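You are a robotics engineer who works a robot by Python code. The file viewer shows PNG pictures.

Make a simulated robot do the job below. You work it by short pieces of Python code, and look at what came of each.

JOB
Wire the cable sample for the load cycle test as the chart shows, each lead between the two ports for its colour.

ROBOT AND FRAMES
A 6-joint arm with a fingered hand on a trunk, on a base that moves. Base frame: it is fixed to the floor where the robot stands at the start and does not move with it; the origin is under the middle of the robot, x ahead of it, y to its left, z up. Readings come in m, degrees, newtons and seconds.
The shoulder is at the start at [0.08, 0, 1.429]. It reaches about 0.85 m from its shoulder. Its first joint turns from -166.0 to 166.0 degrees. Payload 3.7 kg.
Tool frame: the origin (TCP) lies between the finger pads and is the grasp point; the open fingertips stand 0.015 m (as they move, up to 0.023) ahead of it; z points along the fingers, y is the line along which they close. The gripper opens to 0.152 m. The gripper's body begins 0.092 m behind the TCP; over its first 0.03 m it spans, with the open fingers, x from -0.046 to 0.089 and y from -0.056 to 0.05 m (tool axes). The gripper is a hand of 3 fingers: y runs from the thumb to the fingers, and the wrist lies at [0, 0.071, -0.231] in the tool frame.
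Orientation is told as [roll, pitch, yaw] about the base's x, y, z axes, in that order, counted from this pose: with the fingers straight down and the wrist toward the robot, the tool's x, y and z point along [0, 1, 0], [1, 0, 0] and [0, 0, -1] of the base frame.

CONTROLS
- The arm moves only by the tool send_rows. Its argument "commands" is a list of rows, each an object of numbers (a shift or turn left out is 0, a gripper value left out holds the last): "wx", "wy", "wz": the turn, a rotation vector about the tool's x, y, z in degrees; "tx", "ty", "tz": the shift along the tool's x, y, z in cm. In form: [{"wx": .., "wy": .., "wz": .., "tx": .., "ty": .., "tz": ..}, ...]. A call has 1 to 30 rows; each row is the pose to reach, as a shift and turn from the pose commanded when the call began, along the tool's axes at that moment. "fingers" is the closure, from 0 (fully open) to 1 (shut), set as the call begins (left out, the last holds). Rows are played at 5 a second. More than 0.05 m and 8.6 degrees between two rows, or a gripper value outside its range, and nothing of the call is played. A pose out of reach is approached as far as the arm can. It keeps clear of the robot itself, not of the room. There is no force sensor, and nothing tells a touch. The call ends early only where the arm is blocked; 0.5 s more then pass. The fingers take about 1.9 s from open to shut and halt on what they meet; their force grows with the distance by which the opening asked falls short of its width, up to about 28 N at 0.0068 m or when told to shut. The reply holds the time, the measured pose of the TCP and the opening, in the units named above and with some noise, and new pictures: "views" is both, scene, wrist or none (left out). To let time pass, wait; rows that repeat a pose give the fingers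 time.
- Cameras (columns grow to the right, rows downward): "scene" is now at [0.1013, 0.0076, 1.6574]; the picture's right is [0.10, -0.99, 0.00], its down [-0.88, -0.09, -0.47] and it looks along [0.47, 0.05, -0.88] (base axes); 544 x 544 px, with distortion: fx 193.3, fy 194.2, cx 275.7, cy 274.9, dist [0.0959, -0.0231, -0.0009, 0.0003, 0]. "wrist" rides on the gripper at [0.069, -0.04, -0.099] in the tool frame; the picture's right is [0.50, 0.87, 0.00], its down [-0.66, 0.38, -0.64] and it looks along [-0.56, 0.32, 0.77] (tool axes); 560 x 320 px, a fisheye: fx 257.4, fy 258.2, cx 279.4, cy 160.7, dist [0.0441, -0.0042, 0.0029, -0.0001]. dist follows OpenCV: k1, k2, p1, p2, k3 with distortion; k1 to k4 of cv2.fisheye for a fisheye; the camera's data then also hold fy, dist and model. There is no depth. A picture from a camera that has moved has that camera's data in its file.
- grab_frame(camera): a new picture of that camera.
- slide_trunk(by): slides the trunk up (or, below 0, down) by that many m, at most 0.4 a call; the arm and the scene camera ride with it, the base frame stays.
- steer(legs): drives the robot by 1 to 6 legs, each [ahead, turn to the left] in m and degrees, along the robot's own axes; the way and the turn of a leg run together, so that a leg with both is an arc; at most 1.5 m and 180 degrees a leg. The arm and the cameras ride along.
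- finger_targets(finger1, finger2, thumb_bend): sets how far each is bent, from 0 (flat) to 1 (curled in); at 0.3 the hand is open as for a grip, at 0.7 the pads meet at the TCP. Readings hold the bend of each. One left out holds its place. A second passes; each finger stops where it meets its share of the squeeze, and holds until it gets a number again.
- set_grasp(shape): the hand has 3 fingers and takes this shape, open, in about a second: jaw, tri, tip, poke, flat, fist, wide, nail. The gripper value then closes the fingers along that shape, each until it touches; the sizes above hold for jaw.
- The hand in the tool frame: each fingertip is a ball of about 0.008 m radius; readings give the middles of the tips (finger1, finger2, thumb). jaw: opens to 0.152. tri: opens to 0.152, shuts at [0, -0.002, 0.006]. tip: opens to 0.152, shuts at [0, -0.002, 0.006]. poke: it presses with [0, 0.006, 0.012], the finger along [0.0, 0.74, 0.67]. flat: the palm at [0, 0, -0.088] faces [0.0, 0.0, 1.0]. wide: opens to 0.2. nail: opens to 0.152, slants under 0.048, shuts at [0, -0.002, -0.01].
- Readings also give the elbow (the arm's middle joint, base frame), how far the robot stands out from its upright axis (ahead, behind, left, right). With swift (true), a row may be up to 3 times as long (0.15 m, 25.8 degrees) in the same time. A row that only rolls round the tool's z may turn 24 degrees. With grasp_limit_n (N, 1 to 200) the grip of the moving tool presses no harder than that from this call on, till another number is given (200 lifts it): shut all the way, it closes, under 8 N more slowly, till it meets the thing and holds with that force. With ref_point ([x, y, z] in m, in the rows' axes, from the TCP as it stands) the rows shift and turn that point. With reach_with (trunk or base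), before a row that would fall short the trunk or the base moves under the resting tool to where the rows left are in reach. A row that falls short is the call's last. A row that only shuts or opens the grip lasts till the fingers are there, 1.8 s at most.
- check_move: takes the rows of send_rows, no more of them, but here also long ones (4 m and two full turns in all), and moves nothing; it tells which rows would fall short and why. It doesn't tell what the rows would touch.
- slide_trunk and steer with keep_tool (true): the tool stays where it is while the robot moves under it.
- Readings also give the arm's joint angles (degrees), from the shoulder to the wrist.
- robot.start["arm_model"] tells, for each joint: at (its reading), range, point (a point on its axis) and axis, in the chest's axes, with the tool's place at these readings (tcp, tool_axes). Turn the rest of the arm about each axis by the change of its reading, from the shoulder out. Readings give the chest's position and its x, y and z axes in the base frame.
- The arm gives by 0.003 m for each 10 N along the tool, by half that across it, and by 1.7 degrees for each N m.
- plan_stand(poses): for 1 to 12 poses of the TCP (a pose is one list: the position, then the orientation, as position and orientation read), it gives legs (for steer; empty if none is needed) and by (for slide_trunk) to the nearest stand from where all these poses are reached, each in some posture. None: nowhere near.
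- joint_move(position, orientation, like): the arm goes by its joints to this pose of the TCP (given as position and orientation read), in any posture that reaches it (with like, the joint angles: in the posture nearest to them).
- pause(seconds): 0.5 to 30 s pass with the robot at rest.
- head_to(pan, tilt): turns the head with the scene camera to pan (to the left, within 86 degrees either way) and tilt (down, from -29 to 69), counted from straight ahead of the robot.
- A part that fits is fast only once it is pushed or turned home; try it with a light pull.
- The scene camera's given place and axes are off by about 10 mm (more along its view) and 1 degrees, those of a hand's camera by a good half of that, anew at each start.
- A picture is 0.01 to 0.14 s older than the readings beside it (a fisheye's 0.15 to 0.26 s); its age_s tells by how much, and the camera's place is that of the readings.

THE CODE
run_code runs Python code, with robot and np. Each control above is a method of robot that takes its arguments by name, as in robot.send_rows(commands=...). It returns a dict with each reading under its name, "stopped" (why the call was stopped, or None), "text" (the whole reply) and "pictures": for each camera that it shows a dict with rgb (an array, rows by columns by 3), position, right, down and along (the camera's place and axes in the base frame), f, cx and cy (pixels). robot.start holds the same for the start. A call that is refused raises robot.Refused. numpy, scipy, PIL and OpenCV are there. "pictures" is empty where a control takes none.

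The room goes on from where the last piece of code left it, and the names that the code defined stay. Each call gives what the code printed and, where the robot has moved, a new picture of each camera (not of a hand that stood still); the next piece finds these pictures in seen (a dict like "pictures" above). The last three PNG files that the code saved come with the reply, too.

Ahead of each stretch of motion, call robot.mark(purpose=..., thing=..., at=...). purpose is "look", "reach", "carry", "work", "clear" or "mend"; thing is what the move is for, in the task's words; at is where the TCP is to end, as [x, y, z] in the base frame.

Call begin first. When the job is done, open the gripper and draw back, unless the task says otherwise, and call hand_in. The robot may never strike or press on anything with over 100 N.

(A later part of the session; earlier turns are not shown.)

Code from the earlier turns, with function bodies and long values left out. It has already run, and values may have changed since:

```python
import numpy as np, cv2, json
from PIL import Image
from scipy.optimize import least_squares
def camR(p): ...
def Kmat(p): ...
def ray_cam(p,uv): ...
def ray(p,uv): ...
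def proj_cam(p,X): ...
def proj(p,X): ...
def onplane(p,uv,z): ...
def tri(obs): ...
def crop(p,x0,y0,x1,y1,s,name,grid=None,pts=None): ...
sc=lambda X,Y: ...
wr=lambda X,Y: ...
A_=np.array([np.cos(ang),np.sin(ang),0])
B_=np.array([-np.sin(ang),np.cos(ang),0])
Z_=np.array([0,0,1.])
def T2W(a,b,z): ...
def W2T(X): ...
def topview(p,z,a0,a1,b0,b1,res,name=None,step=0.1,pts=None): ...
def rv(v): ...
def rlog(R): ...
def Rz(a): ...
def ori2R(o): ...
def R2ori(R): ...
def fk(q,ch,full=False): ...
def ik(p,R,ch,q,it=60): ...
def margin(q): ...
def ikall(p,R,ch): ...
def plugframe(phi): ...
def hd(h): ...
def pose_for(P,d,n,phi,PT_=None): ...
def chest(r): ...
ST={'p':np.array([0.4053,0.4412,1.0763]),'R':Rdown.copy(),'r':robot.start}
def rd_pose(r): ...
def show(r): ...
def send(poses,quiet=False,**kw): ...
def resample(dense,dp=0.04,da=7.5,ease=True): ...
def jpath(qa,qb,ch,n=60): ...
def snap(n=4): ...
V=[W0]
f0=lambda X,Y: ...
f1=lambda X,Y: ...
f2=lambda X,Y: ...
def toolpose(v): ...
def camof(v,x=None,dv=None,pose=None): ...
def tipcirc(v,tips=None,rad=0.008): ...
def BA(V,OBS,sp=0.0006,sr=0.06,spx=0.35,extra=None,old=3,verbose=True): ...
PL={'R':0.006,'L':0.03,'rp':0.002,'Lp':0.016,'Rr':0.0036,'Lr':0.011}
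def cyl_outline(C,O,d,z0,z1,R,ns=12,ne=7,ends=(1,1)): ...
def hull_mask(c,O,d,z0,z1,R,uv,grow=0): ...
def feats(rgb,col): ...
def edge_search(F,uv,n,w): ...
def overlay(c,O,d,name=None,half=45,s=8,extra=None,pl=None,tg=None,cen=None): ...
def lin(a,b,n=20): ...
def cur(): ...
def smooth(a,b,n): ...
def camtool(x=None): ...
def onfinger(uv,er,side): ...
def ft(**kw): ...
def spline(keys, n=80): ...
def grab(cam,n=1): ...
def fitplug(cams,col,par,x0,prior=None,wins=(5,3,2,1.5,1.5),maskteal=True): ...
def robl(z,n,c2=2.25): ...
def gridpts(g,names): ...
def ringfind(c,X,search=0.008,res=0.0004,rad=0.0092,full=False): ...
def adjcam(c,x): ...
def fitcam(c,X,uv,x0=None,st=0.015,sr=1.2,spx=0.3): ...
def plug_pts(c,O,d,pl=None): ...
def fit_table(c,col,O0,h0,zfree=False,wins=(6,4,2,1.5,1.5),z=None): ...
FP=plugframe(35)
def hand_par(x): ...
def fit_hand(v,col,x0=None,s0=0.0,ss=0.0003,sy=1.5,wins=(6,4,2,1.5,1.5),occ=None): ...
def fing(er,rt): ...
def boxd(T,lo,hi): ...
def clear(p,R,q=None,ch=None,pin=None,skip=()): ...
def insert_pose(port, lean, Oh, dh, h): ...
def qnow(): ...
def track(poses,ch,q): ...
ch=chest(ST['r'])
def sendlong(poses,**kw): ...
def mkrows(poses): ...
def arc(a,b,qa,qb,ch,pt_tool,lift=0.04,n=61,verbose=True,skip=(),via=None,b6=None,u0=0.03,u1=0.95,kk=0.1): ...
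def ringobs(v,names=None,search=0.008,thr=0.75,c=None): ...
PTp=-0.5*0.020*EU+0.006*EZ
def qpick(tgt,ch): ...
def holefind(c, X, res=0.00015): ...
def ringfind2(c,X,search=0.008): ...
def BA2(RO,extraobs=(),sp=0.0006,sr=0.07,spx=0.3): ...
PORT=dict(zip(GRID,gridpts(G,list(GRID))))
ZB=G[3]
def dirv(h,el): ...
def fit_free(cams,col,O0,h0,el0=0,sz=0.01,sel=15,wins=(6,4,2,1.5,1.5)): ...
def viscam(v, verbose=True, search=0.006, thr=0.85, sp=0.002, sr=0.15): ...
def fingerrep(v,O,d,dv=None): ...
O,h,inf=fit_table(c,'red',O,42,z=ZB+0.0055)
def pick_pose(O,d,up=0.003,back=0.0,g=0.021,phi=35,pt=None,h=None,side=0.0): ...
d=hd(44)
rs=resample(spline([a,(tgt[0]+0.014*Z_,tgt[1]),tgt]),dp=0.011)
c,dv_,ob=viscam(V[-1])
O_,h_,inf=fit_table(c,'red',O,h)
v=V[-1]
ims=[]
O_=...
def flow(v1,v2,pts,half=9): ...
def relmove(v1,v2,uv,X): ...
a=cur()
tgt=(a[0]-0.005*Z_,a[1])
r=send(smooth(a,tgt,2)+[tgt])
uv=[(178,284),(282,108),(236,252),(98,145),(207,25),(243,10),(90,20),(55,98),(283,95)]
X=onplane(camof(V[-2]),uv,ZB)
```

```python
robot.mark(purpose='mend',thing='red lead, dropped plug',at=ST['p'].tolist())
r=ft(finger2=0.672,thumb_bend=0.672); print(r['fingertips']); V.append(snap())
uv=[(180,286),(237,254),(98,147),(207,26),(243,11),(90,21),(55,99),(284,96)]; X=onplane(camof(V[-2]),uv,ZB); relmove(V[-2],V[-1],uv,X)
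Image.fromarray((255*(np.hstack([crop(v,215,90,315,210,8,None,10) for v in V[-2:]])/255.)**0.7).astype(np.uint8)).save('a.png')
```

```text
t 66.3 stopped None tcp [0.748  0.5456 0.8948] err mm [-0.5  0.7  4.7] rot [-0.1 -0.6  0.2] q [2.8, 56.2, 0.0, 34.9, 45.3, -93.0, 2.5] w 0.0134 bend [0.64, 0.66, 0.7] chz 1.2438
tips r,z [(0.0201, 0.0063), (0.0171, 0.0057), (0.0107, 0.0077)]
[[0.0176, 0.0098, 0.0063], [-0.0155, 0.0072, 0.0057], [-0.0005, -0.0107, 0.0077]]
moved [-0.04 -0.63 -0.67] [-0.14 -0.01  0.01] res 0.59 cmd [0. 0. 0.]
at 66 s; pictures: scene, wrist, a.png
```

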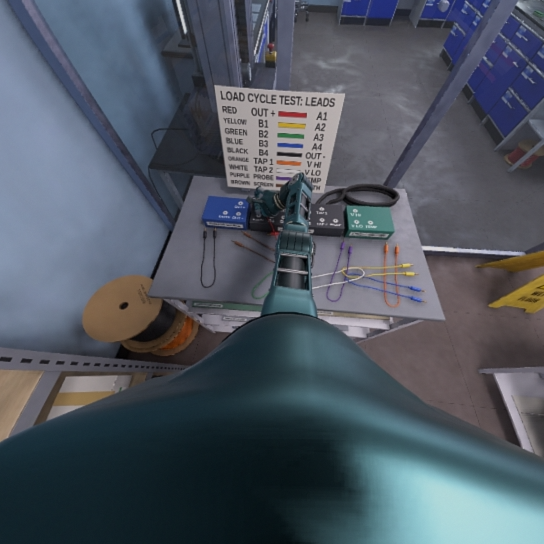

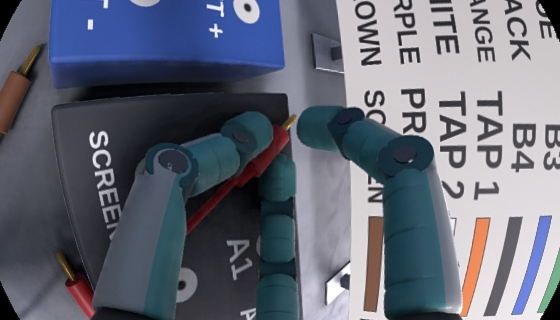

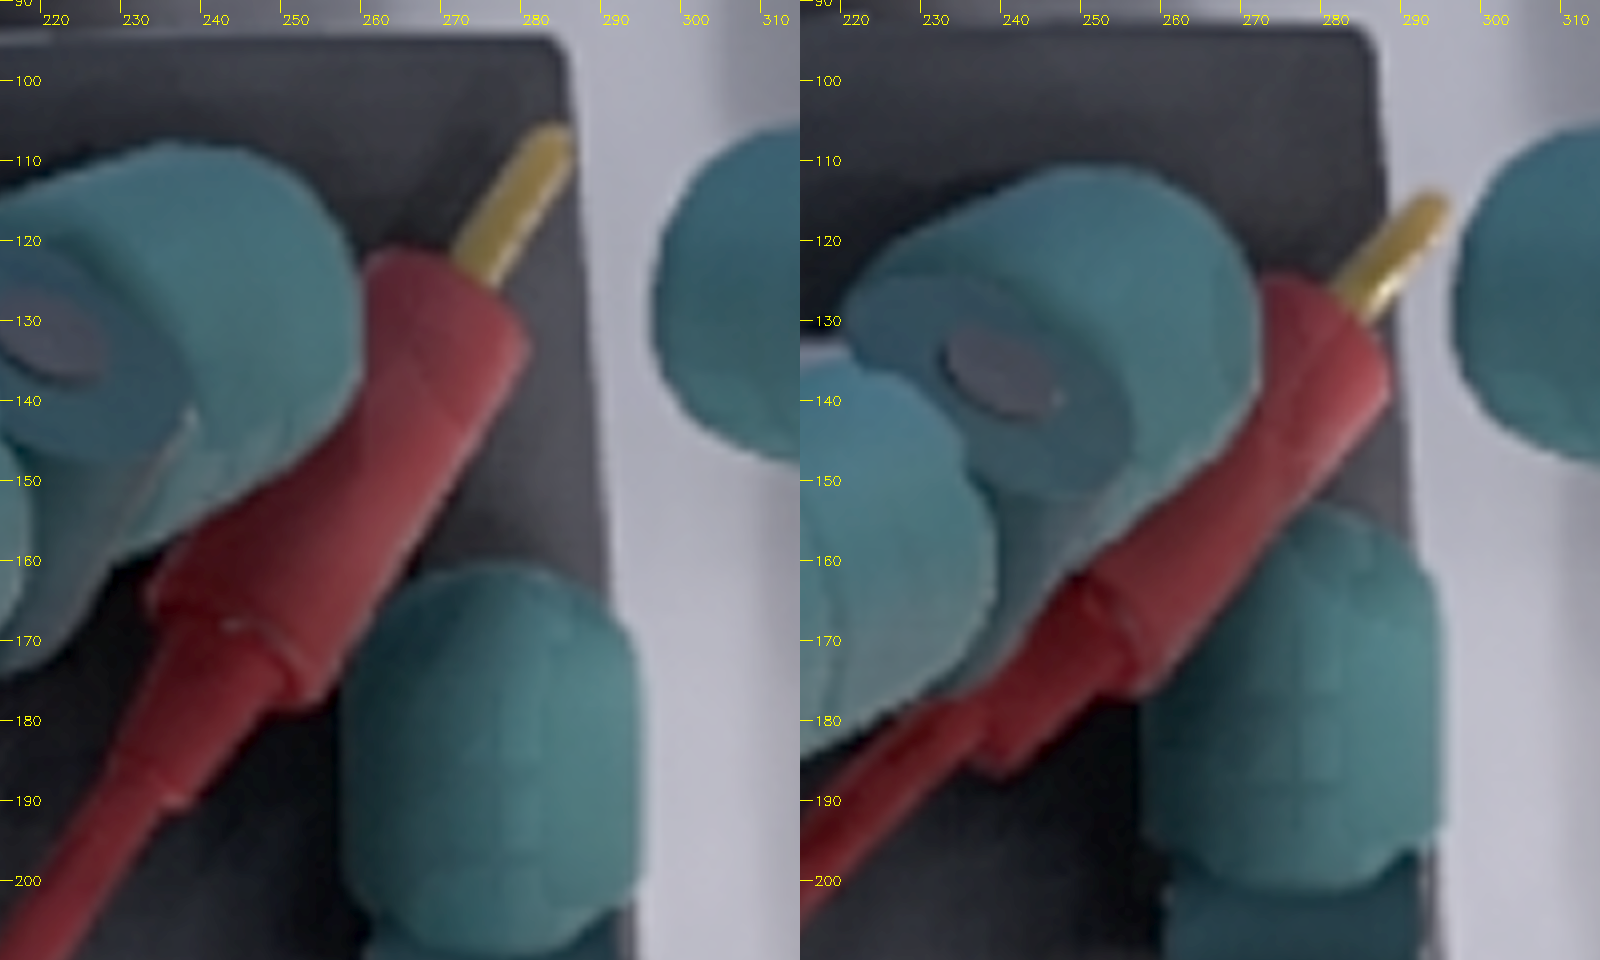

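```python
a=cur(); tgt=(a[0]+0.022*Z_,a[1])
robot.mark(purpose='carry',thing='red lead, plug to OUT +',at=tgt[0].tolist())
r=send(smooth(a,tgt,4)+[tgt]); print(r['fingertips']); V.append(snap())
Image.fromarray((255*(np.hstack([crop(v,205,90,315,220,7,None,10) for v in V[-2:]])/255.)**0.7).astype(np.uint8)).save('a.png')
```

```text
t 67.8 stopped None tcp [0.7479 0.5465 0.9119] err mm [-0.6  1.5 -0.2] rot [-0.2 -0.   0.1] q [2.6, 55.6, 0.0, 40.4, 45.5, -96.4, 6.5] w 0.0136 bend [0.64, 0.65, 0.7] chz 1.2447
[[0.0176, 0.0098, 0.0063], [-0.0137, 0.0085, 0.0072], [-0.0001, -0.0115, 0.0089]]
at 68 s; pictures: scene, wrist, a.png
```

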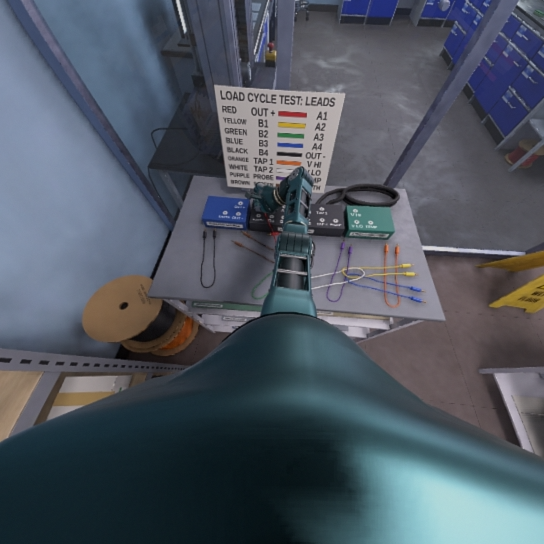

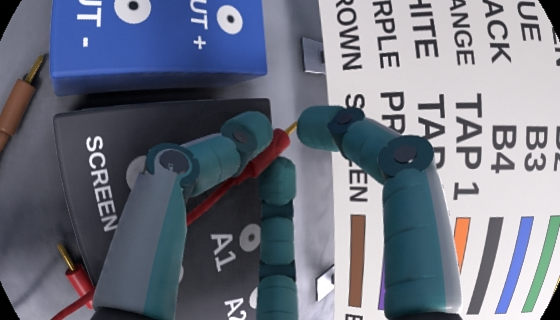

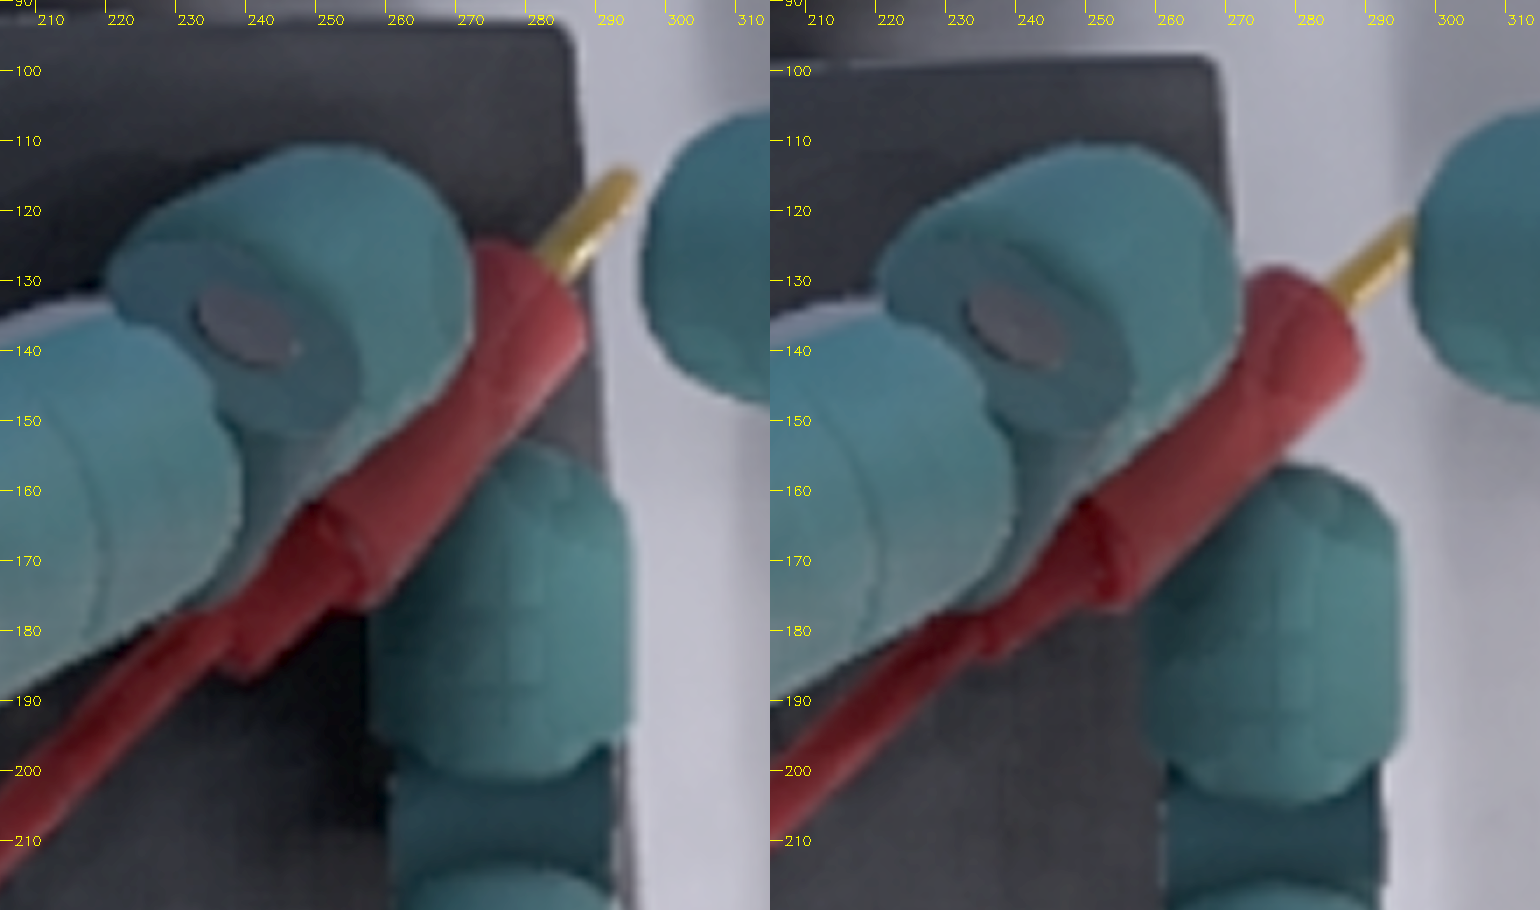

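```python
v=snap(8); t=np.array(v['r']['fingertips']); print('tips snd',(t@FP*1000).round(1))
ims=[]
for x0,sy in(([-0.002,-0.011,-0.003,0.012,-0.006],2),([-0.002,-0.011,-0.003,0.0,-0.014],20)):
    c=camtool(); c['rgb']=v['rgb']; x0=np.array(x0)
    x,inf=fitplug([c],'red',hand_par,x0,prior=lambda x:np.array([(x[0]-x0[0])/0.0005,(x[1]-x0[1])/0.01,(x[2]-x0[2])/0.01,(x[3]-x0[3])/0.02,(x[4]-x0[4])*1000/sy]),wins=(8,6,4,2,1.5))
    O,dd,_=hand_par(x); print((x*1000).round(1),(inf['sd']*1000).round(1),inf['n'],inf['rms'],[round(np.linalg.norm(np.cross(q-O,dd))*1000,1) for q in t],[round((q-O)@dd*1000,1) for q in t]); ims.append(overlay(c,O,dd,tg=inf['tg'][0],half=50,extra=np.vstack([proj(c,[O-0.039*dd,O-0.028*dd]),proj(c,t)])))
Image.fromarray((255*(np.hstack(ims)/255.)**0.7).astype(np.uint8)).save('a.png')
S=grab('scene',8); o=crop(S,235,175,315,265,12,None,10); Image.fromarray((255*(o/255.)**0.65).astype(np.uint8)).save('b.png')
```

```text
tips snd [[  0.3  12.9  16.7]
 [-14.2 -10.4   1.5]
 [  9.9  -9.9   3.9]]
[ -2.2 -11.5  -4.6  -8.8  -8.3] [0.5 0.8 0.6 0.9 0.7] 27 0.8988893684941907 [np.float64(27.8), np.float64(11.2), np.float64(13.5)] [np.float64(-5.7), np.float64(-15.0), np.float64(-16.1)]
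[ -1.9 -16.4   4.3 -15.8 -21.1] [0.5 0.7 0.5 0.9 0.4] 22 0.2867524907891342 [np.float64(31.7), np.float64(14.0), np.float64(12.1)] [np.float64(-19.6), np.float64(-22.3), np.float64(-28.6)]
at 68 s; pictures: a.png, b.png
```

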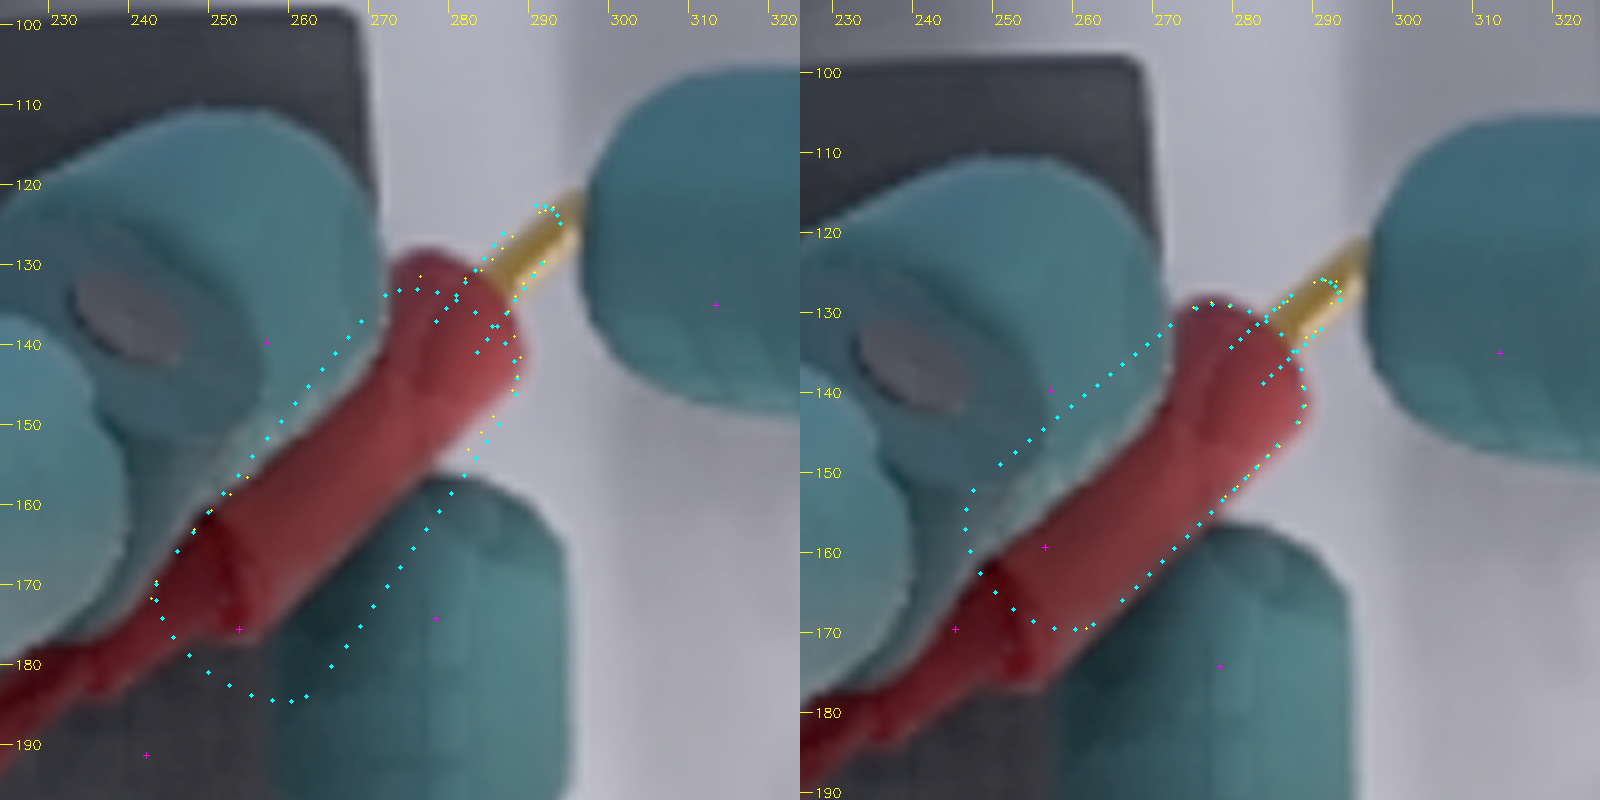

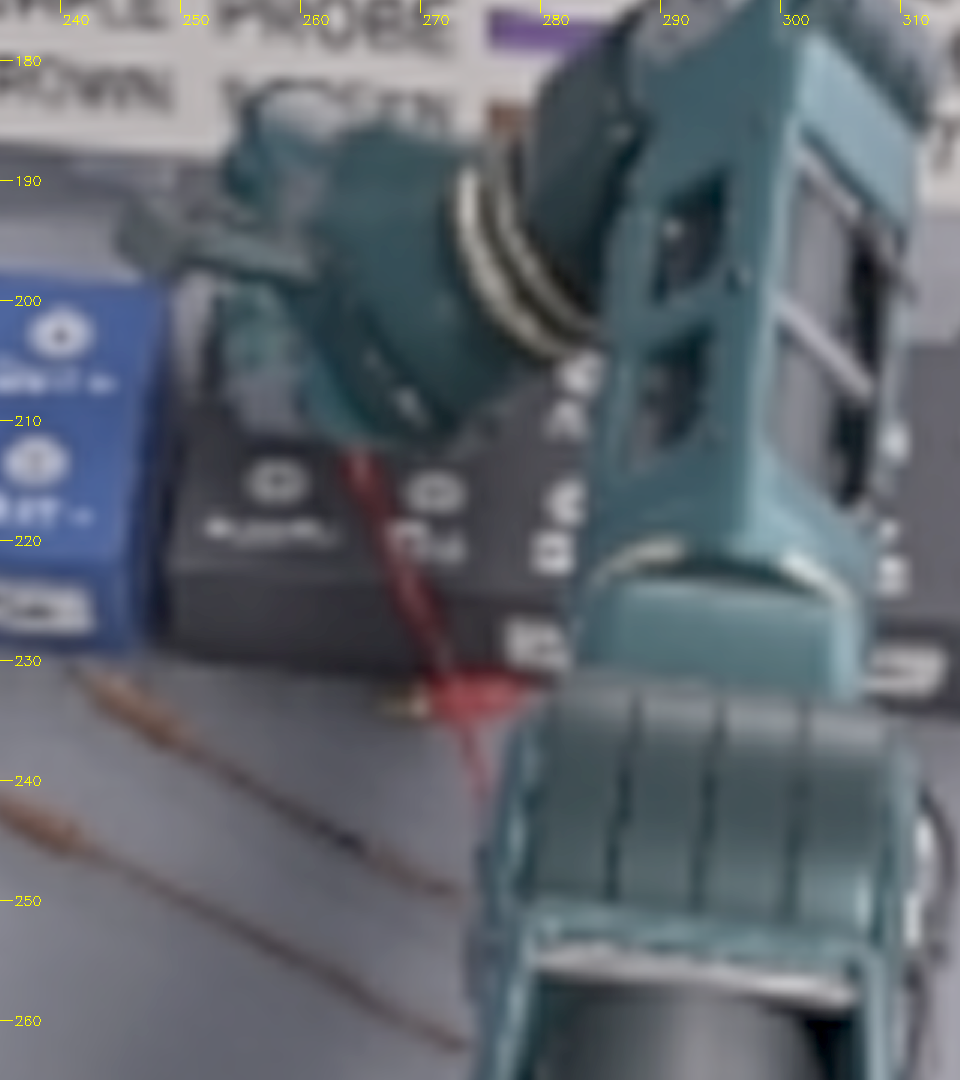

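```python
v=snap(12); VH=v
o=crop(v,220,110,310,200,16,None,5); Image.fromarray((255*(o/255.)**0.6).astype(np.uint8)).save('a.png')
o=crop(V[16],220,100,310,200,14,None,5); Image.fromarray((255*(o/255.)**0.6).astype(np.uint8)).save('b.png')
```

```text
at 68 s; pictures: a.png, b.png
```

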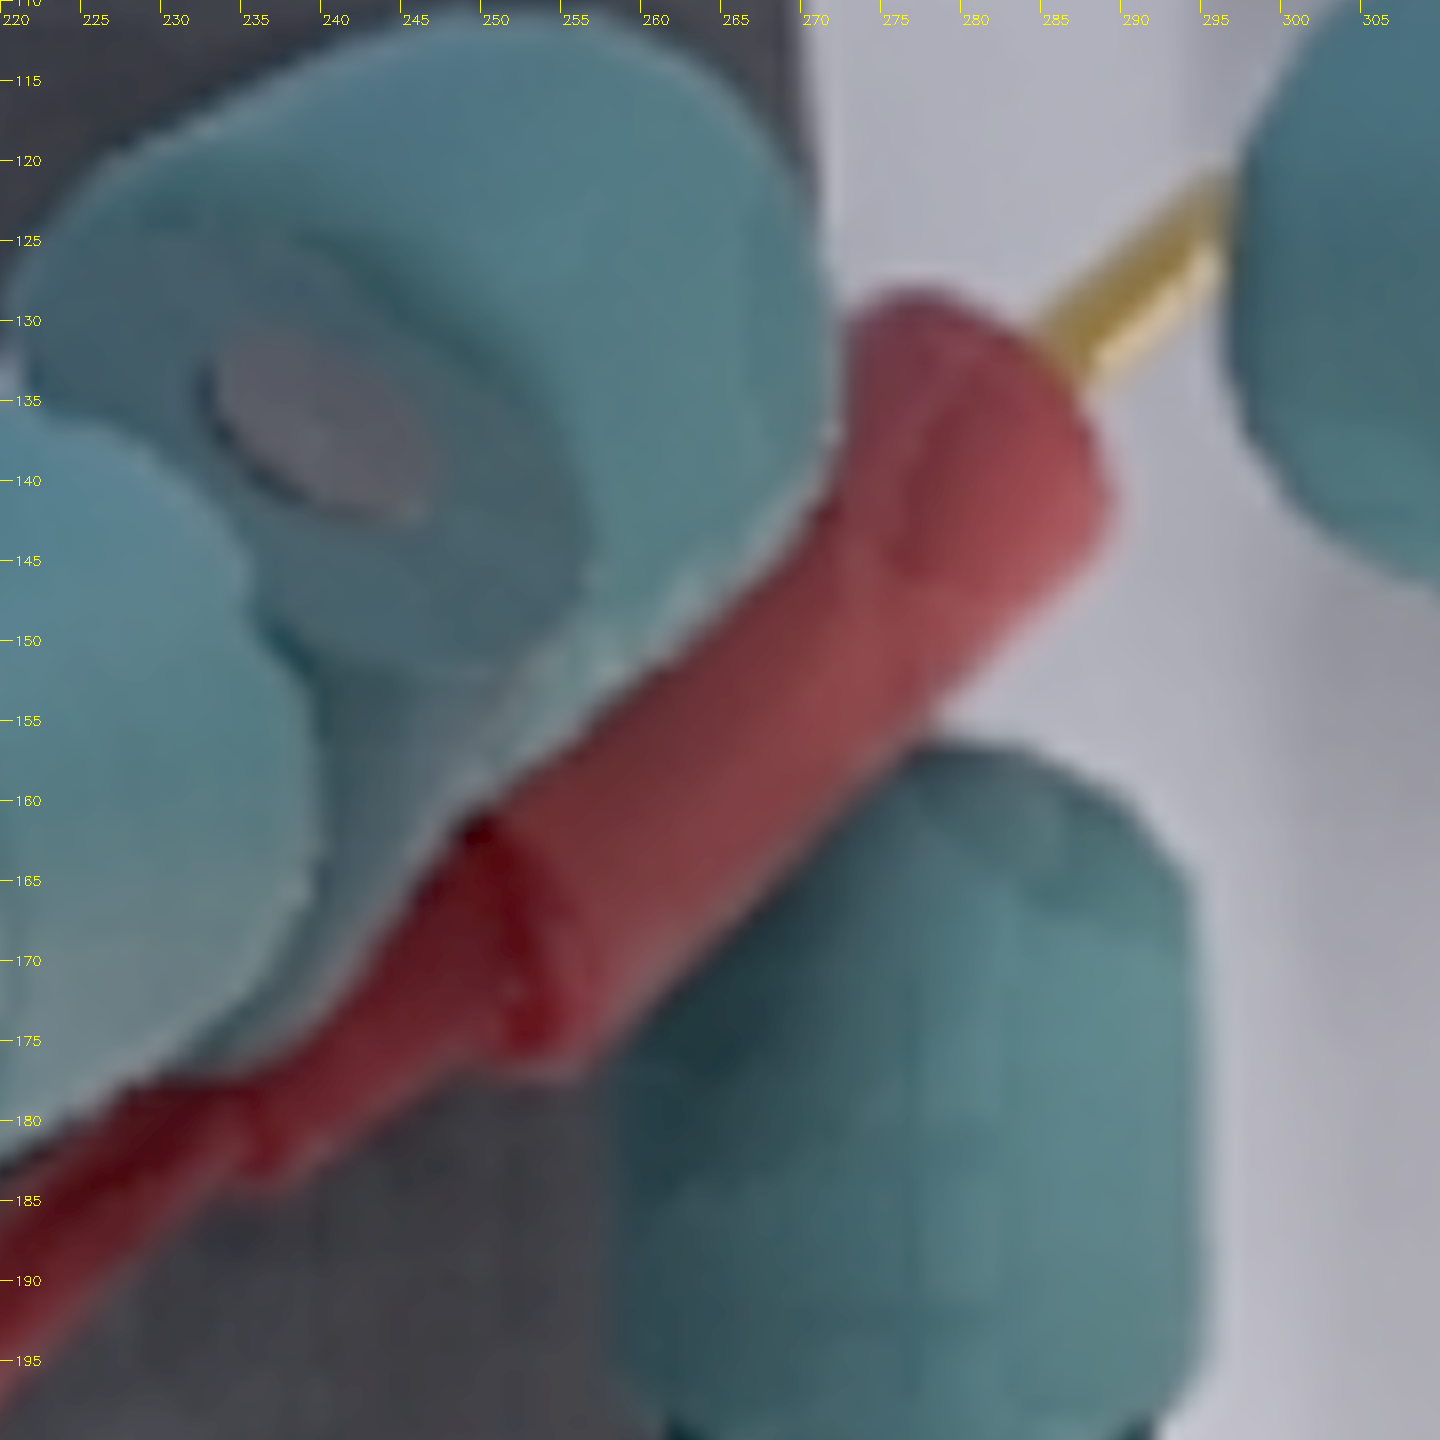

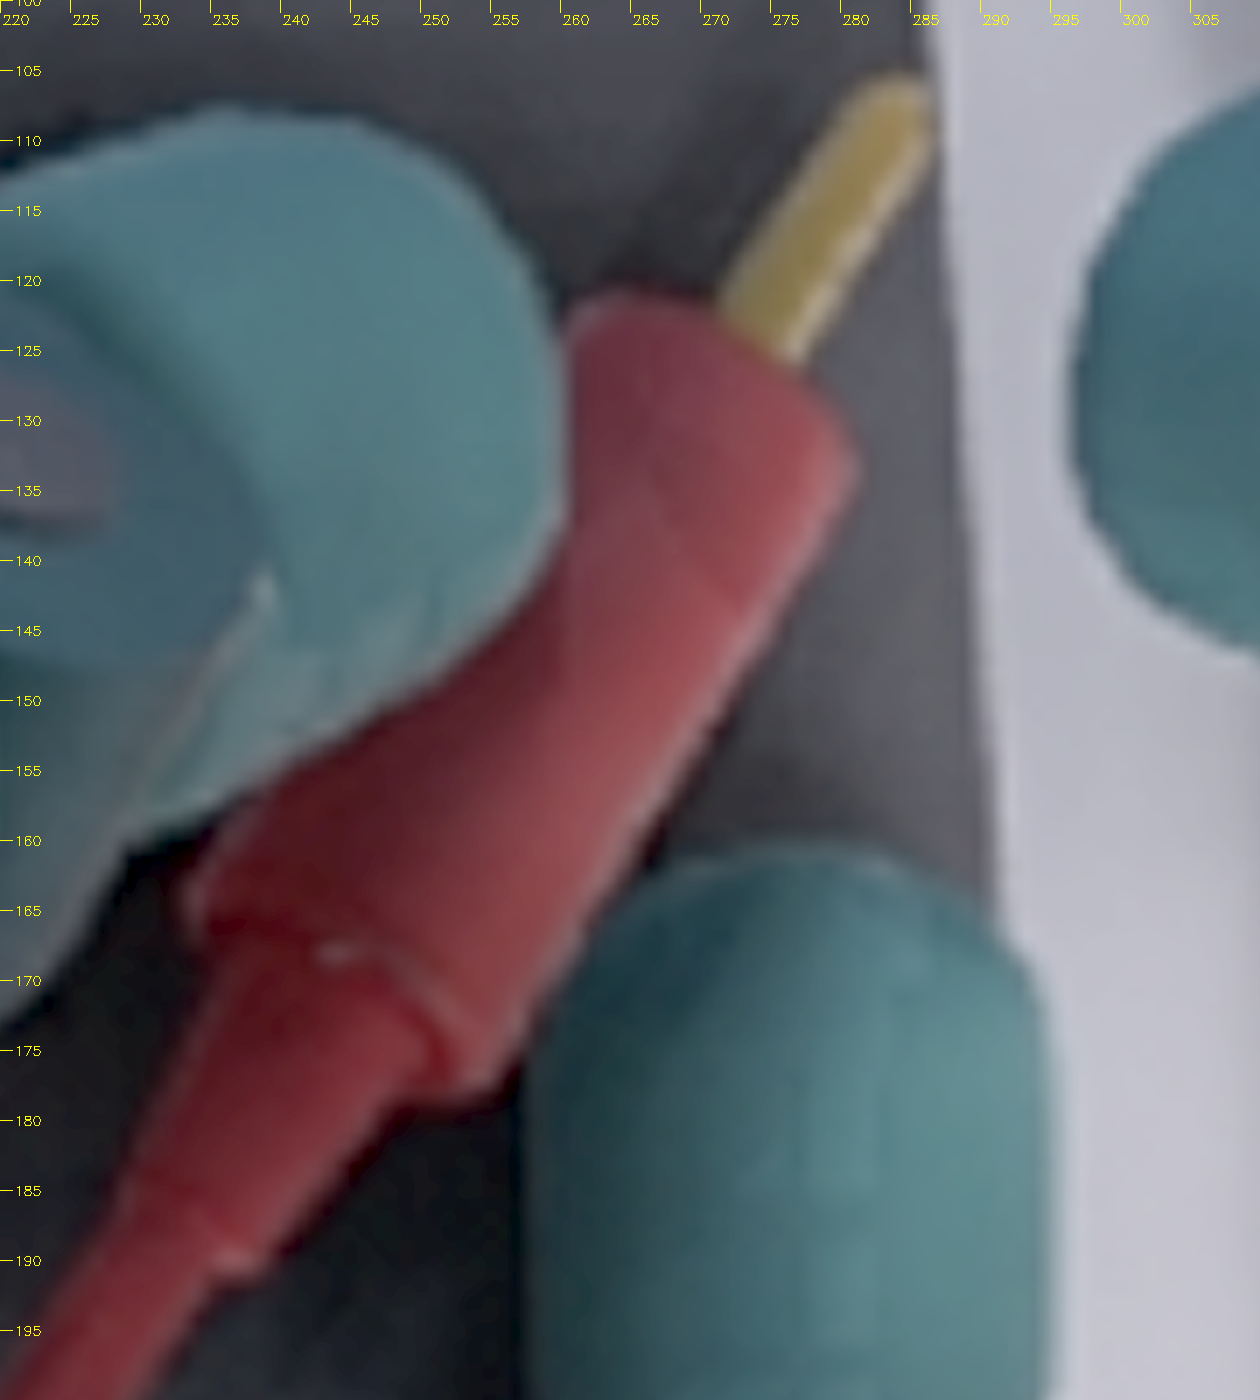

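```python
def curves(c,O,d,pl):
    C=c['position']; cc=C-O; cr=cc-(cc@d)*d; rho=np.linalg.norm(cr); e1=cr/rho; e2=np.cross(d,e1); th=np.linspace(0,2*np.pi,121)
    circ=lambda z,R:proj(c,O+z*d+R*(np.outer(np.cos(th),e1)+np.outer(np.sin(th),e2)))
    def side(z0,z1,R):
        t0=np.arccos(R/rho); return [proj(c,O+np.outer(np.linspace(z0,z1,12),d)+R*(np.cos(t0)*e1+sg*np.sin(t0)*e2)) for sg in(1,-1)]
    X=O+(pl['Lp']-0.0018)*d; w=X-C; w/=np.linalg.norm(w); f1=d-w*(w@d); f1/=np.linalg.norm(f1); f2=np.cross(w,f1); t2=np.linspace(-1.6,1.6,21)
    return {'side':side(-pl['L'],0,pl['R']),'front':[circ(0,pl['R'])],'back':[circ(-pl['L'],pl['R'])],'pin':side(0,pl['Lp']-0.0018,pl['rp']),'apex':[proj(c,X+0.0018*(np.outer(np.cos(t2),f1)+np.outer(np.sin(t2),f2)))],'rel':[circ(-pl['L']-pl['Lr'],pl['Re'])]}
def pdist(q,cs):
    best=None
    for cv in cs:
        a=cv[:-1]; b=cv[1:]-a; t=np.clip(((q-a)*b).sum(1)/(b*b).sum(1),0,1); e=q-a-t[:,None]*b; n=np.linalg.norm(e,axis=1); i=n.argmin(); s=n[i]*np.sign(b[i,0]*e[i,1]-b[i,1]*e[i,0])
        if best is None or abs(s)<abs(best): best=s
    return best
def manfit(c,pts,par,x0,prior):
    def res(x):
        cv=curves(c,*par(x)); return np.r_[[pdist(np.array(q),cv[k])/0.4 for k in pts for q in pts[k]],prior(x)]
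    s=least_squares(res,x0,x_scale=0.001); n=sum(len(p) for p in pts.values()); print('manfit',(s.x*1000).round(1),'sd',(np.sqrt(np.diag(np.linalg.pinv(s.jac.T@s.jac)))*1000).round(1),'rms',(np.sqrt(np.mean(s.fun[:n]**2))*0.4).round(2)); return s.x
def drawcv(c,O,d,pl,box,s=10,g=0.7):
    o=crop(c,*box,s,None,10); o=(255*(o/255.)**g).astype(np.uint8)
    for cs in curves(c,O,d,pl).values():
        for cv in cs: cv2.polylines(o,[np.round((cv-box[:2])*s).astype(np.int32)],False,(0,255,255),1)
    return o
PL.update(Lr=0.011,Re=0.0029)
p16={'side':[(280.3,136),(276,143),(271,151.5),(265,161),(259,171),(255.5,177),(237,158),(234,162.5)],'front':[(261,123),(265,120.9),(270,121.6),(276.5,126),(279.5,129.5),(281.2,133)],'back':[(233.3,165.5),(252,178.7),(244,166.8),(250,170)],'pin':[(272,119.5),(276,113),(279.5,108),(277.7,124),(281.5,118),(285.3,112.5)],'apex':[(285.3,105.8)],'rel':[(238.5,191),(228.5,185)]}
c=camtool(); c['rgb']=V[16]['rgb']; p16R=toolpose(V[16])[1]; up=p16R.T@Z_
def par16(x): O,d,_=hand_par(x[:5]); return O,d,dict(PL,R=x[5],L=x[6],Lp=x[7],rp=x[8],Lr=x[9])
x16=manfit(c,p16,par16,np.r_[0,-0.016,0,0,0,0.006,0.028,0.018,0.002,0.011],lambda x:np.array([(par16(x)[1]@up)/0.01,(x[5]-0.006)/0.0003,(x[6]-0.028)/0.0002,(x[7]-0.018)/0.0005]))
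o1=drawcv(c,*par16(x16),(220,100,310,200),9); print('tips snd',(np.array(V[16]['r']['fingertips'])@FP*1000).round(1))
pl=par16(x16)[2]
pH={'side':[(287.2,145.3),(283.1,149.5),(279,153.6),(272.5,160.8),(265,168),(258.3,175)],'front':[(274,129.2),(277.2,127.9),(281,128.9),(284,131),(287.5,135.5),(289.3,139),(289.7,141.5)],'back':[(255,177.2),(251,177.2),(251.5,161.5),(254.3,165),(256.2,169)],'pin':[(285.5,129.3),(290,125.2),(294.5,121.3),(289.3,134.5),(293,131),(296,128)],'rel':[(237,184.3)]}
c=camtool(); c['rgb']=VH['rgb']; parH=lambda x:hand_par(x)[:2]+(pl,)
xH=manfit(c,pH,parH,np.array([-0.002,-0.013,0,0.0,-0.012]),lambda x:np.array([(x[0]+0.002)/0.0005]))
xH2=manfit(c,pH,parH,xH,lambda x:np.array([(x[0]+0.002)/0.01]))
O,dd,_=parH(xH); print([round(np.linalg.norm(np.cross(q-O,dd))*1000,1) for q in t],[round((q-O)@dd*1000,1) for q in t])
Image.fromarray(np.hstack([o1,drawcv(c,*parH(xH),(220,100,310,200),9)])).save('a.png')
```

```text
manfit [  3.9 -12.9  -5.9  -0.5   4.    6.3  28.   17.6   2.    9.8] sd [0.7 1.  0.6 0.5 0.4 0.1 0.2 0.3 0.1 0.3] rms 0.22
tips snd [[  0.3  12.9  16.7]
 [-16.8 -10.9  -0.2]
 [ 16.5 -10.6  -1.6]]
manfit [ -0.9 -16.5  -1.1   1.3 -11.7] sd [0.4 0.5 0.3 0.6 0.4] rms 0.52
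manfit [  1.1 -13.9  -2.6  -0.3 -13. ] sd [0.9 1.1 0.6 0.8 0.7] rms 0.46
[np.float64(29.4), np.float64(13.8), np.float64(13.3)] [np.float64(-4.6), np.float64(-17.1), np.float64(-19.6)]
at 68 s; pictures: a.png
```

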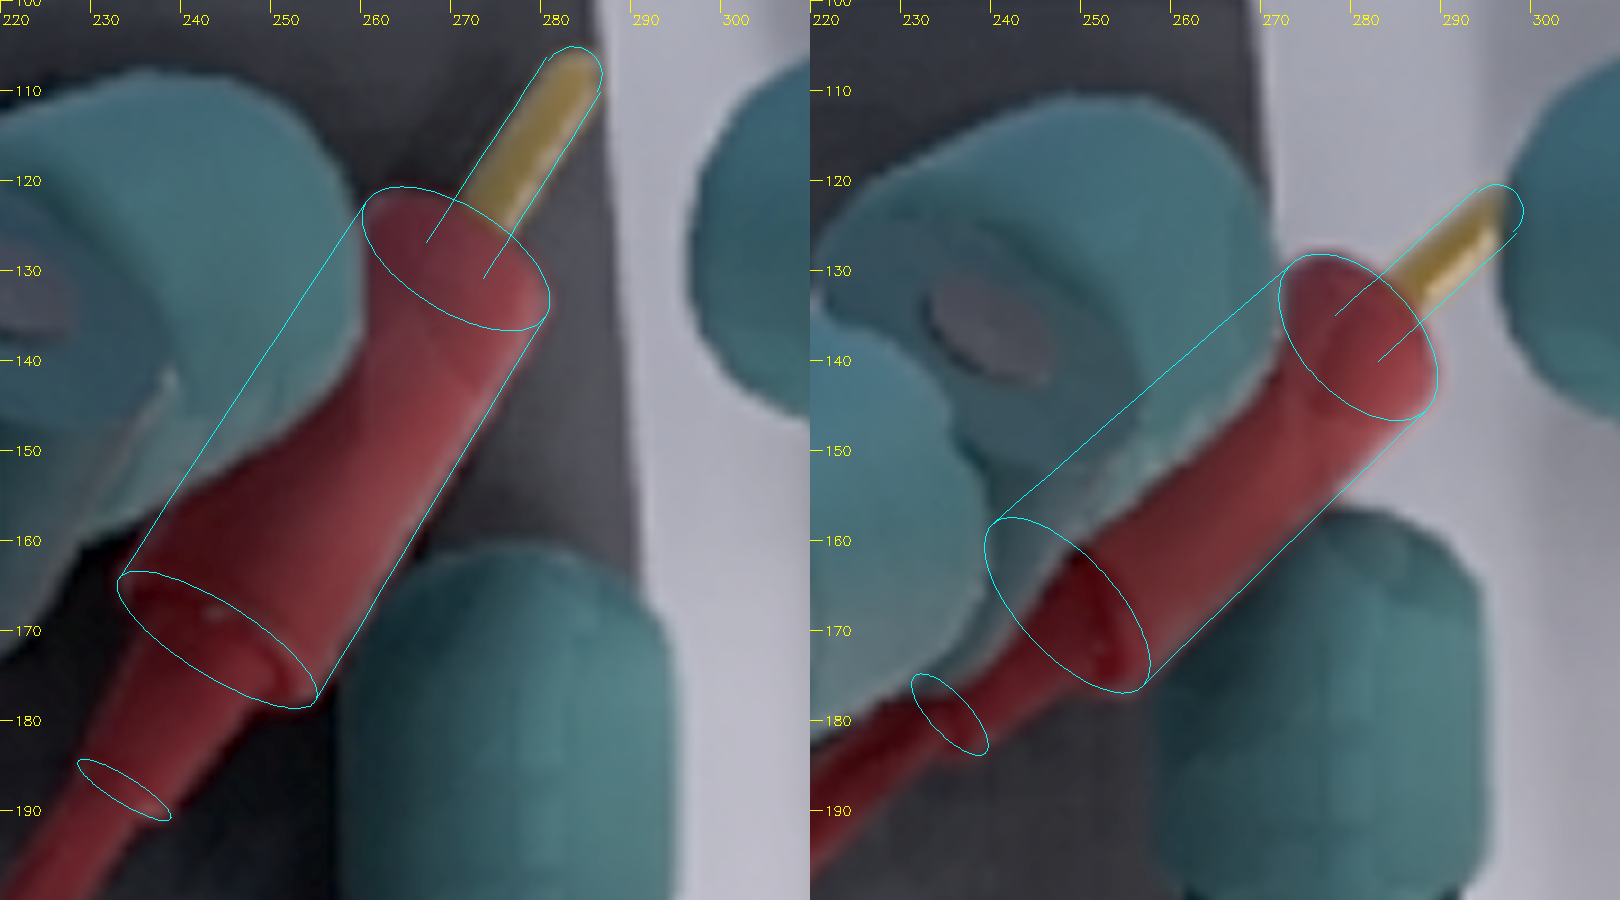

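```python
PL.update(R=0.0062,L=0.0283,Lp=0.018,rp=0.002,Lr=0.01,Re=0.0029)
xH=manfit(c,pH,hand_par,xH,lambda x:np.array([(x[0]+0.0015)/0.0005])); Oh,dh,_=hand_par(xH); tipT=Oh+PL['Lp']*dh
def carry(port,lean,Oh,dh,h=0.015,lift=0.045,b6=None,go=True,minc=8,q0=None,thing='',**kw):
    global ch
    ch=chest(ST['r']); tipT=Oh+PL['Lp']*dh; tgt=insert_pose(PORT[port],lean,Oh,dh,h); sol=[q for q in ikall(*tgt,ch) if q[5]<0]; qb=max(sol,key=margin); qa=qnow()
    if b6 is None: b6=-max(0,min(24*abs(qb[6]-qa[6])/190,108+(qa[5]+qb[5])/2))
    D=arc(cur(),tgt,qa,qb,ch,tipT,lift=lift,b6=b6,**kw); rs=resample(D,da=8.3); Q=track(D,ch,qa)
    mc=min(v[0] for (p,R),q in list(zip(D,Q))[3:] for v in clear(p,R,q,ch,tipT).values()); home=insert_pose(PORT[port],lean,Oh,dh,-PL['Lp']); qh,e=ik(*home,ch,qb)
    ck=robot.check_move(commands=mkrows(rs[:30]))['text'].split('\n')[0]; print(len(rs),'rows',ck,'min clear',mc,'home q',qh.round(0),e<1e-4,clear(*home,qh,ch))
    if go and mc>=minc and 'every row' in ck and min(margin(q) for q in Q)>0.5:
        robot.mark(purpose='carry',thing=thing,at=tgt[0].tolist()); r=sendlong(rs+[tgt]); print(r['fingertips']); V.append(snap()); return True
    return False
if carry('OUT+',185,Oh,dh,lift=0.035,thing='red lead, plug to OUT +'):
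    crop(V[-1],200,50,400,220,7,'a.png',10); S2=grab('scene',4); crop(S2,190,160,320,290,8,'b.png',10)
```

```text
manfit [ -0.6 -15.8  -1.2   0.1 -12.2] sd [0.4 0.5 0.3 0.6 0.4] rms 0.43
q end [-31.  54.   0.  46. -67. -73. -83.] margin 12 min|q6| 73.0 max dq 2.4 {'table': (66, 24, 60), 'box': (13, 24, 60), 'chart': (39, 24, 0)}
22 rows every row is in reach min clear 13 home q [-31.  54.   0.  38. -70. -70. -75.] True {'table': (54, 0), 'box': (1, 0), 'chart': (68, 12)}
t 73.6 stopped None tcp [0.7393 0.6252 0.9248] err mm [ 0.6 -1.1 -2.6] rot [ 0.2 -0.3  0.2] q [-31.0, 53.0, 0.0, 46.6, -67.4, -72.6, -82.7] w 0.015 bend [0.64, 0.69, 0.7] chz 1.2447
[[0.0176, 0.0098, 0.0063], [-0.0091, 0.0045, 0.0049], [-0.0005, -0.0129, 0.009]]
at 82 s; pictures: scene, wrist, a.png, b.png
```

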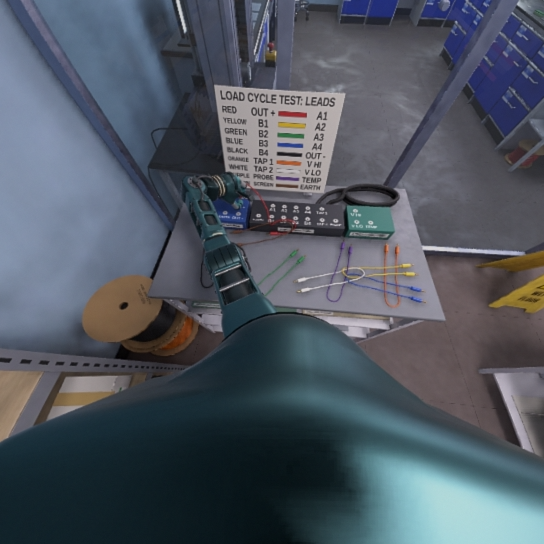

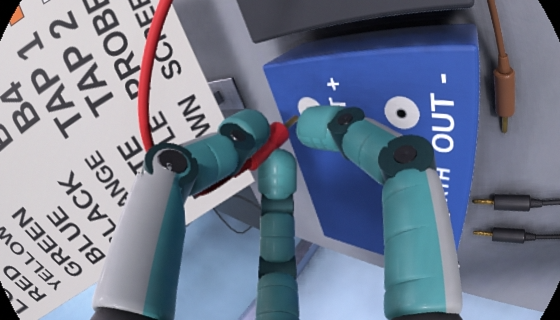

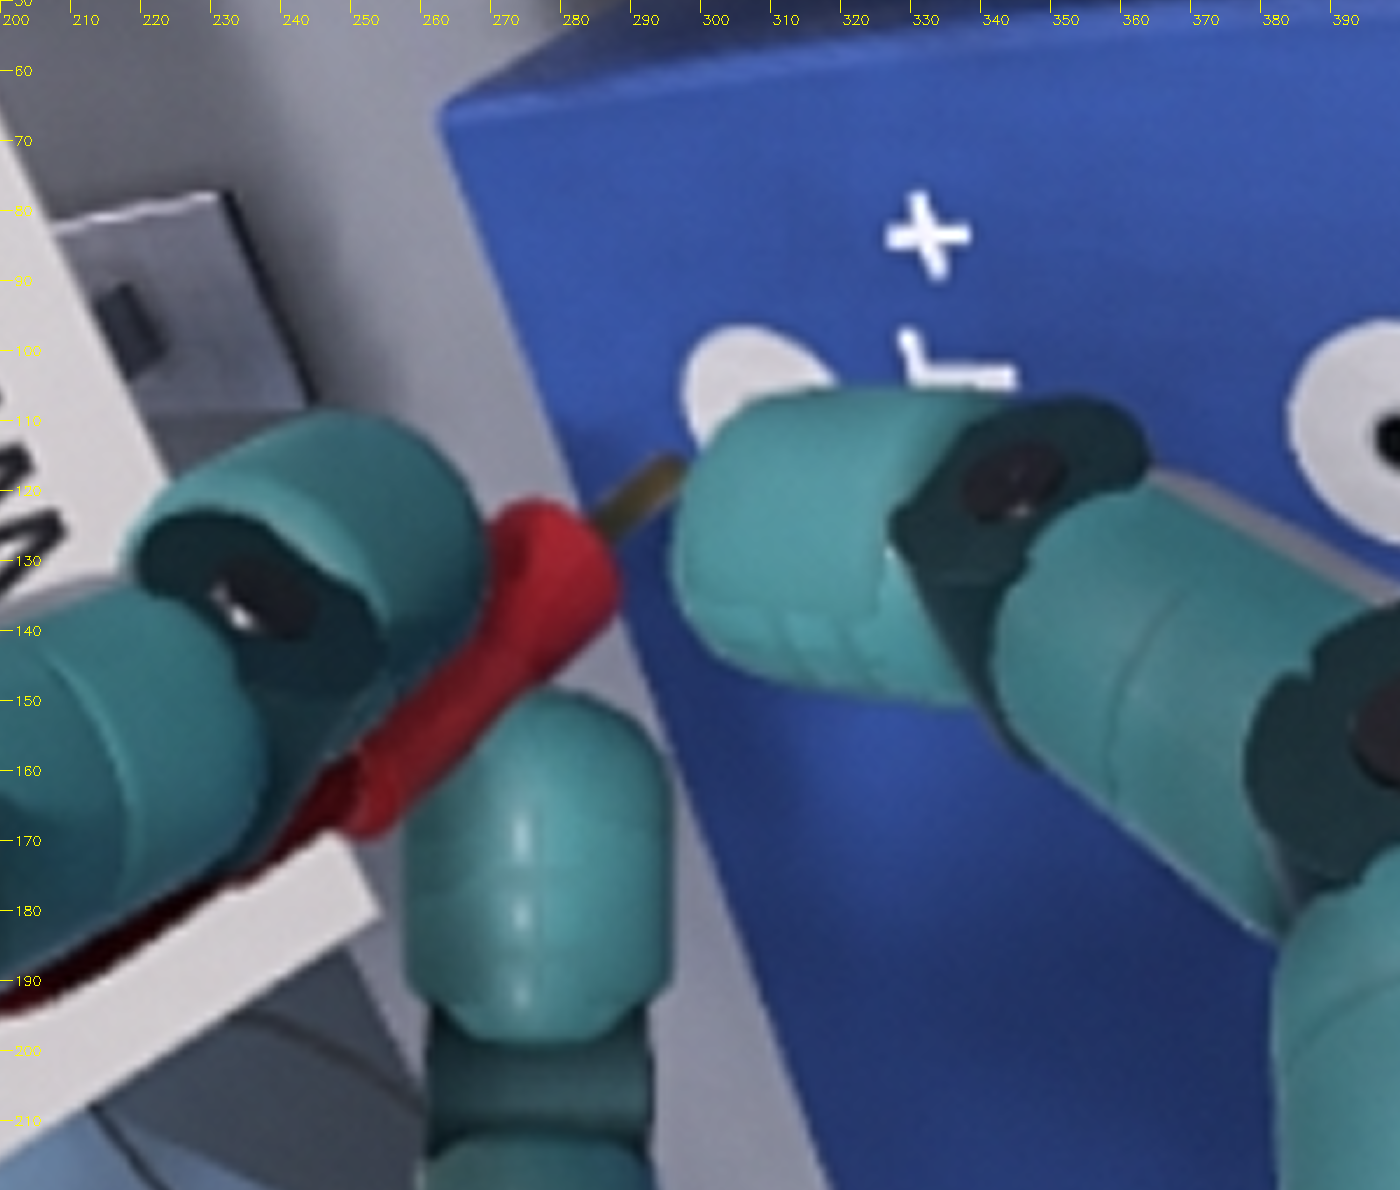

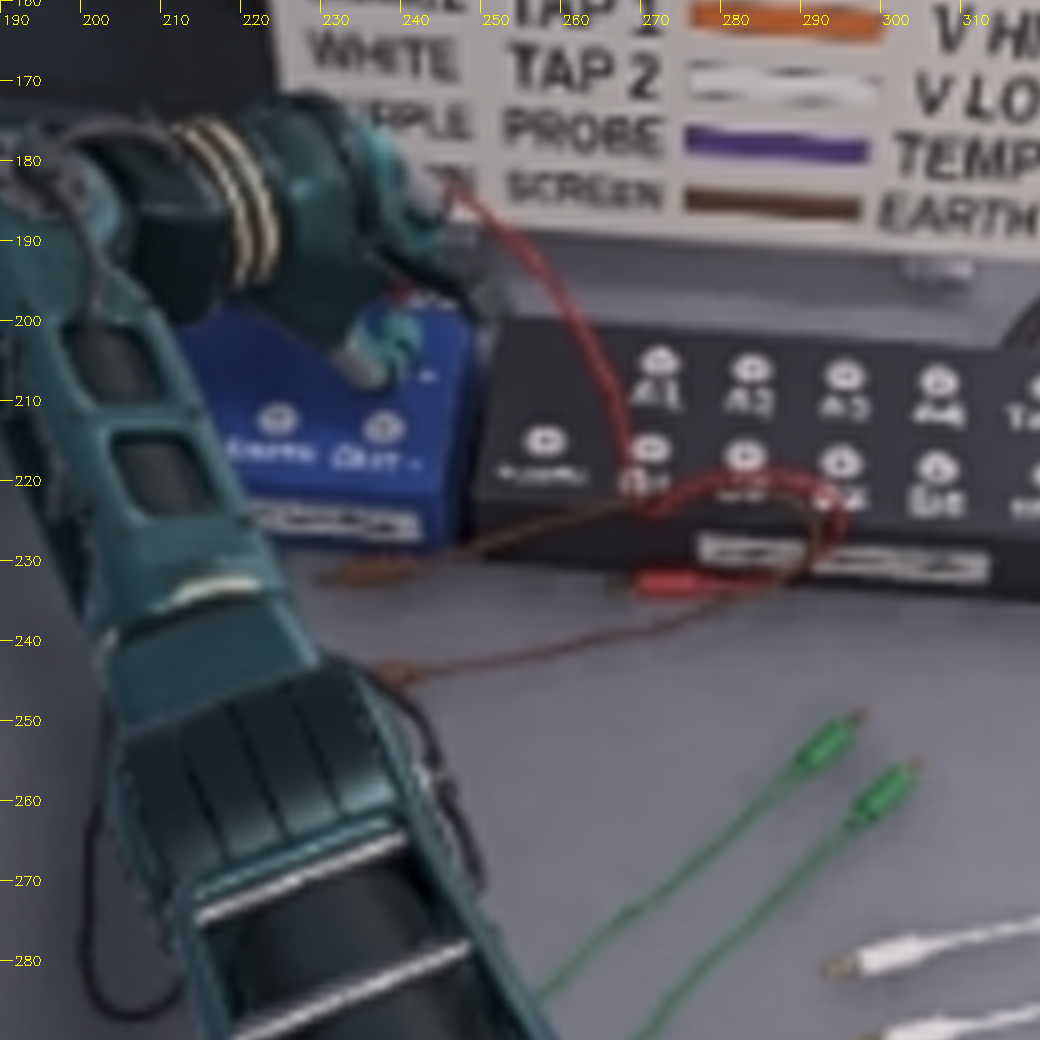

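```python
v=V[-1]; c=camtool(); c['rgb']=seen['wrist']['rgb']
pH={'front':[(270.7,124.3),(276.4,121.4),(281.4,122.4),(286.4,127.9),(288.6,133.6)],'side':[(286.4,139.3),(281.4,143.6),(275.7,148.6),(258.6,165)],'back':[(252.9,169.7),(252,160.7)],'pin':[(285,122.6),(292.9,116.4),(287.9,127.1),(295.7,121)],'apex':[(297.6,115.7)]}
t=np.array(v['r']['fingertips']); print((t@FP*1000).round(1))
def dd_(x): O,d,_=hand_par(x); return np.array([np.linalg.norm(np.cross(q-O,d)) for q in t[1:]])
xa=manfit(c,pH,hand_par,np.array([0,-0.018,0.002,0.0,-0.014]),lambda x:np.array([(x[0])/0.01])); print(dd_(xa))
xH=manfit(c,pH,hand_par,xa,lambda x:(dd_(x)-0.0134)/0.0005); print(dd_(xH))
Oh,dh,_=hand_par(xH); print('tip',FP.T@(Oh+0.018*dh)*1000,FP.T@(hand_par(xa)[0]+0.018*hand_par(xa)[1])*1000)
cw,dv_,ob=viscam(v)
o=drawcv(c,Oh,dh,PL,(225,85,325,185),10); th=np.linspace(0,6.3,60)
cv2.polylines(o,[np.round((proj(cw,PORT['OUT+']+0.0098*(np.outer(np.cos(th),A_)+np.outer(np.sin(th),B_)))-[225,85])*10).astype(np.int32)],False,(255,0,255),1); Image.fromarray(o).save('a.png')
p,R=toolpose(v); p=p+dv_[:3]; R=rv(dv_[3:])@R; print('tip-port',W2T(p+R@(Oh+0.018*dh)-PORT['OUT+'])*1000,'dir',W2T(R@dh))
```

```text
[[  0.3  12.9  16.7]
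 [ -8.4  -7.4   0.8]
 [ 10.9 -10.8   3.4]]
manfit [  6.2 -12.   -2.   -0.3 -14.1] sd [1.1 1.5 0.9 0.9 0.6] rms 0.53
[0.0143 0.006 ]
manfit [  1.3 -18.4   1.9   3.1 -11.1] sd [0.3 0.4 0.3 0.5 0.4] rms 0.69
[0.0147 0.0123]
tip [ -6.4728 -16.2918  41.6227] [ -3.6381 -12.2087  37.2388]
ports ['OUT-'] dv [-0.6  0.4  0. ] [ 0.  0. -0.] res 0.006 actual-cmd [-0.1  0.  -0.5]
tip-port [ 0.9201 -3.0572 11.9642] dir [-0.0445 -0.0195 -0.9988]
at 82 s; pictures: a.png
```

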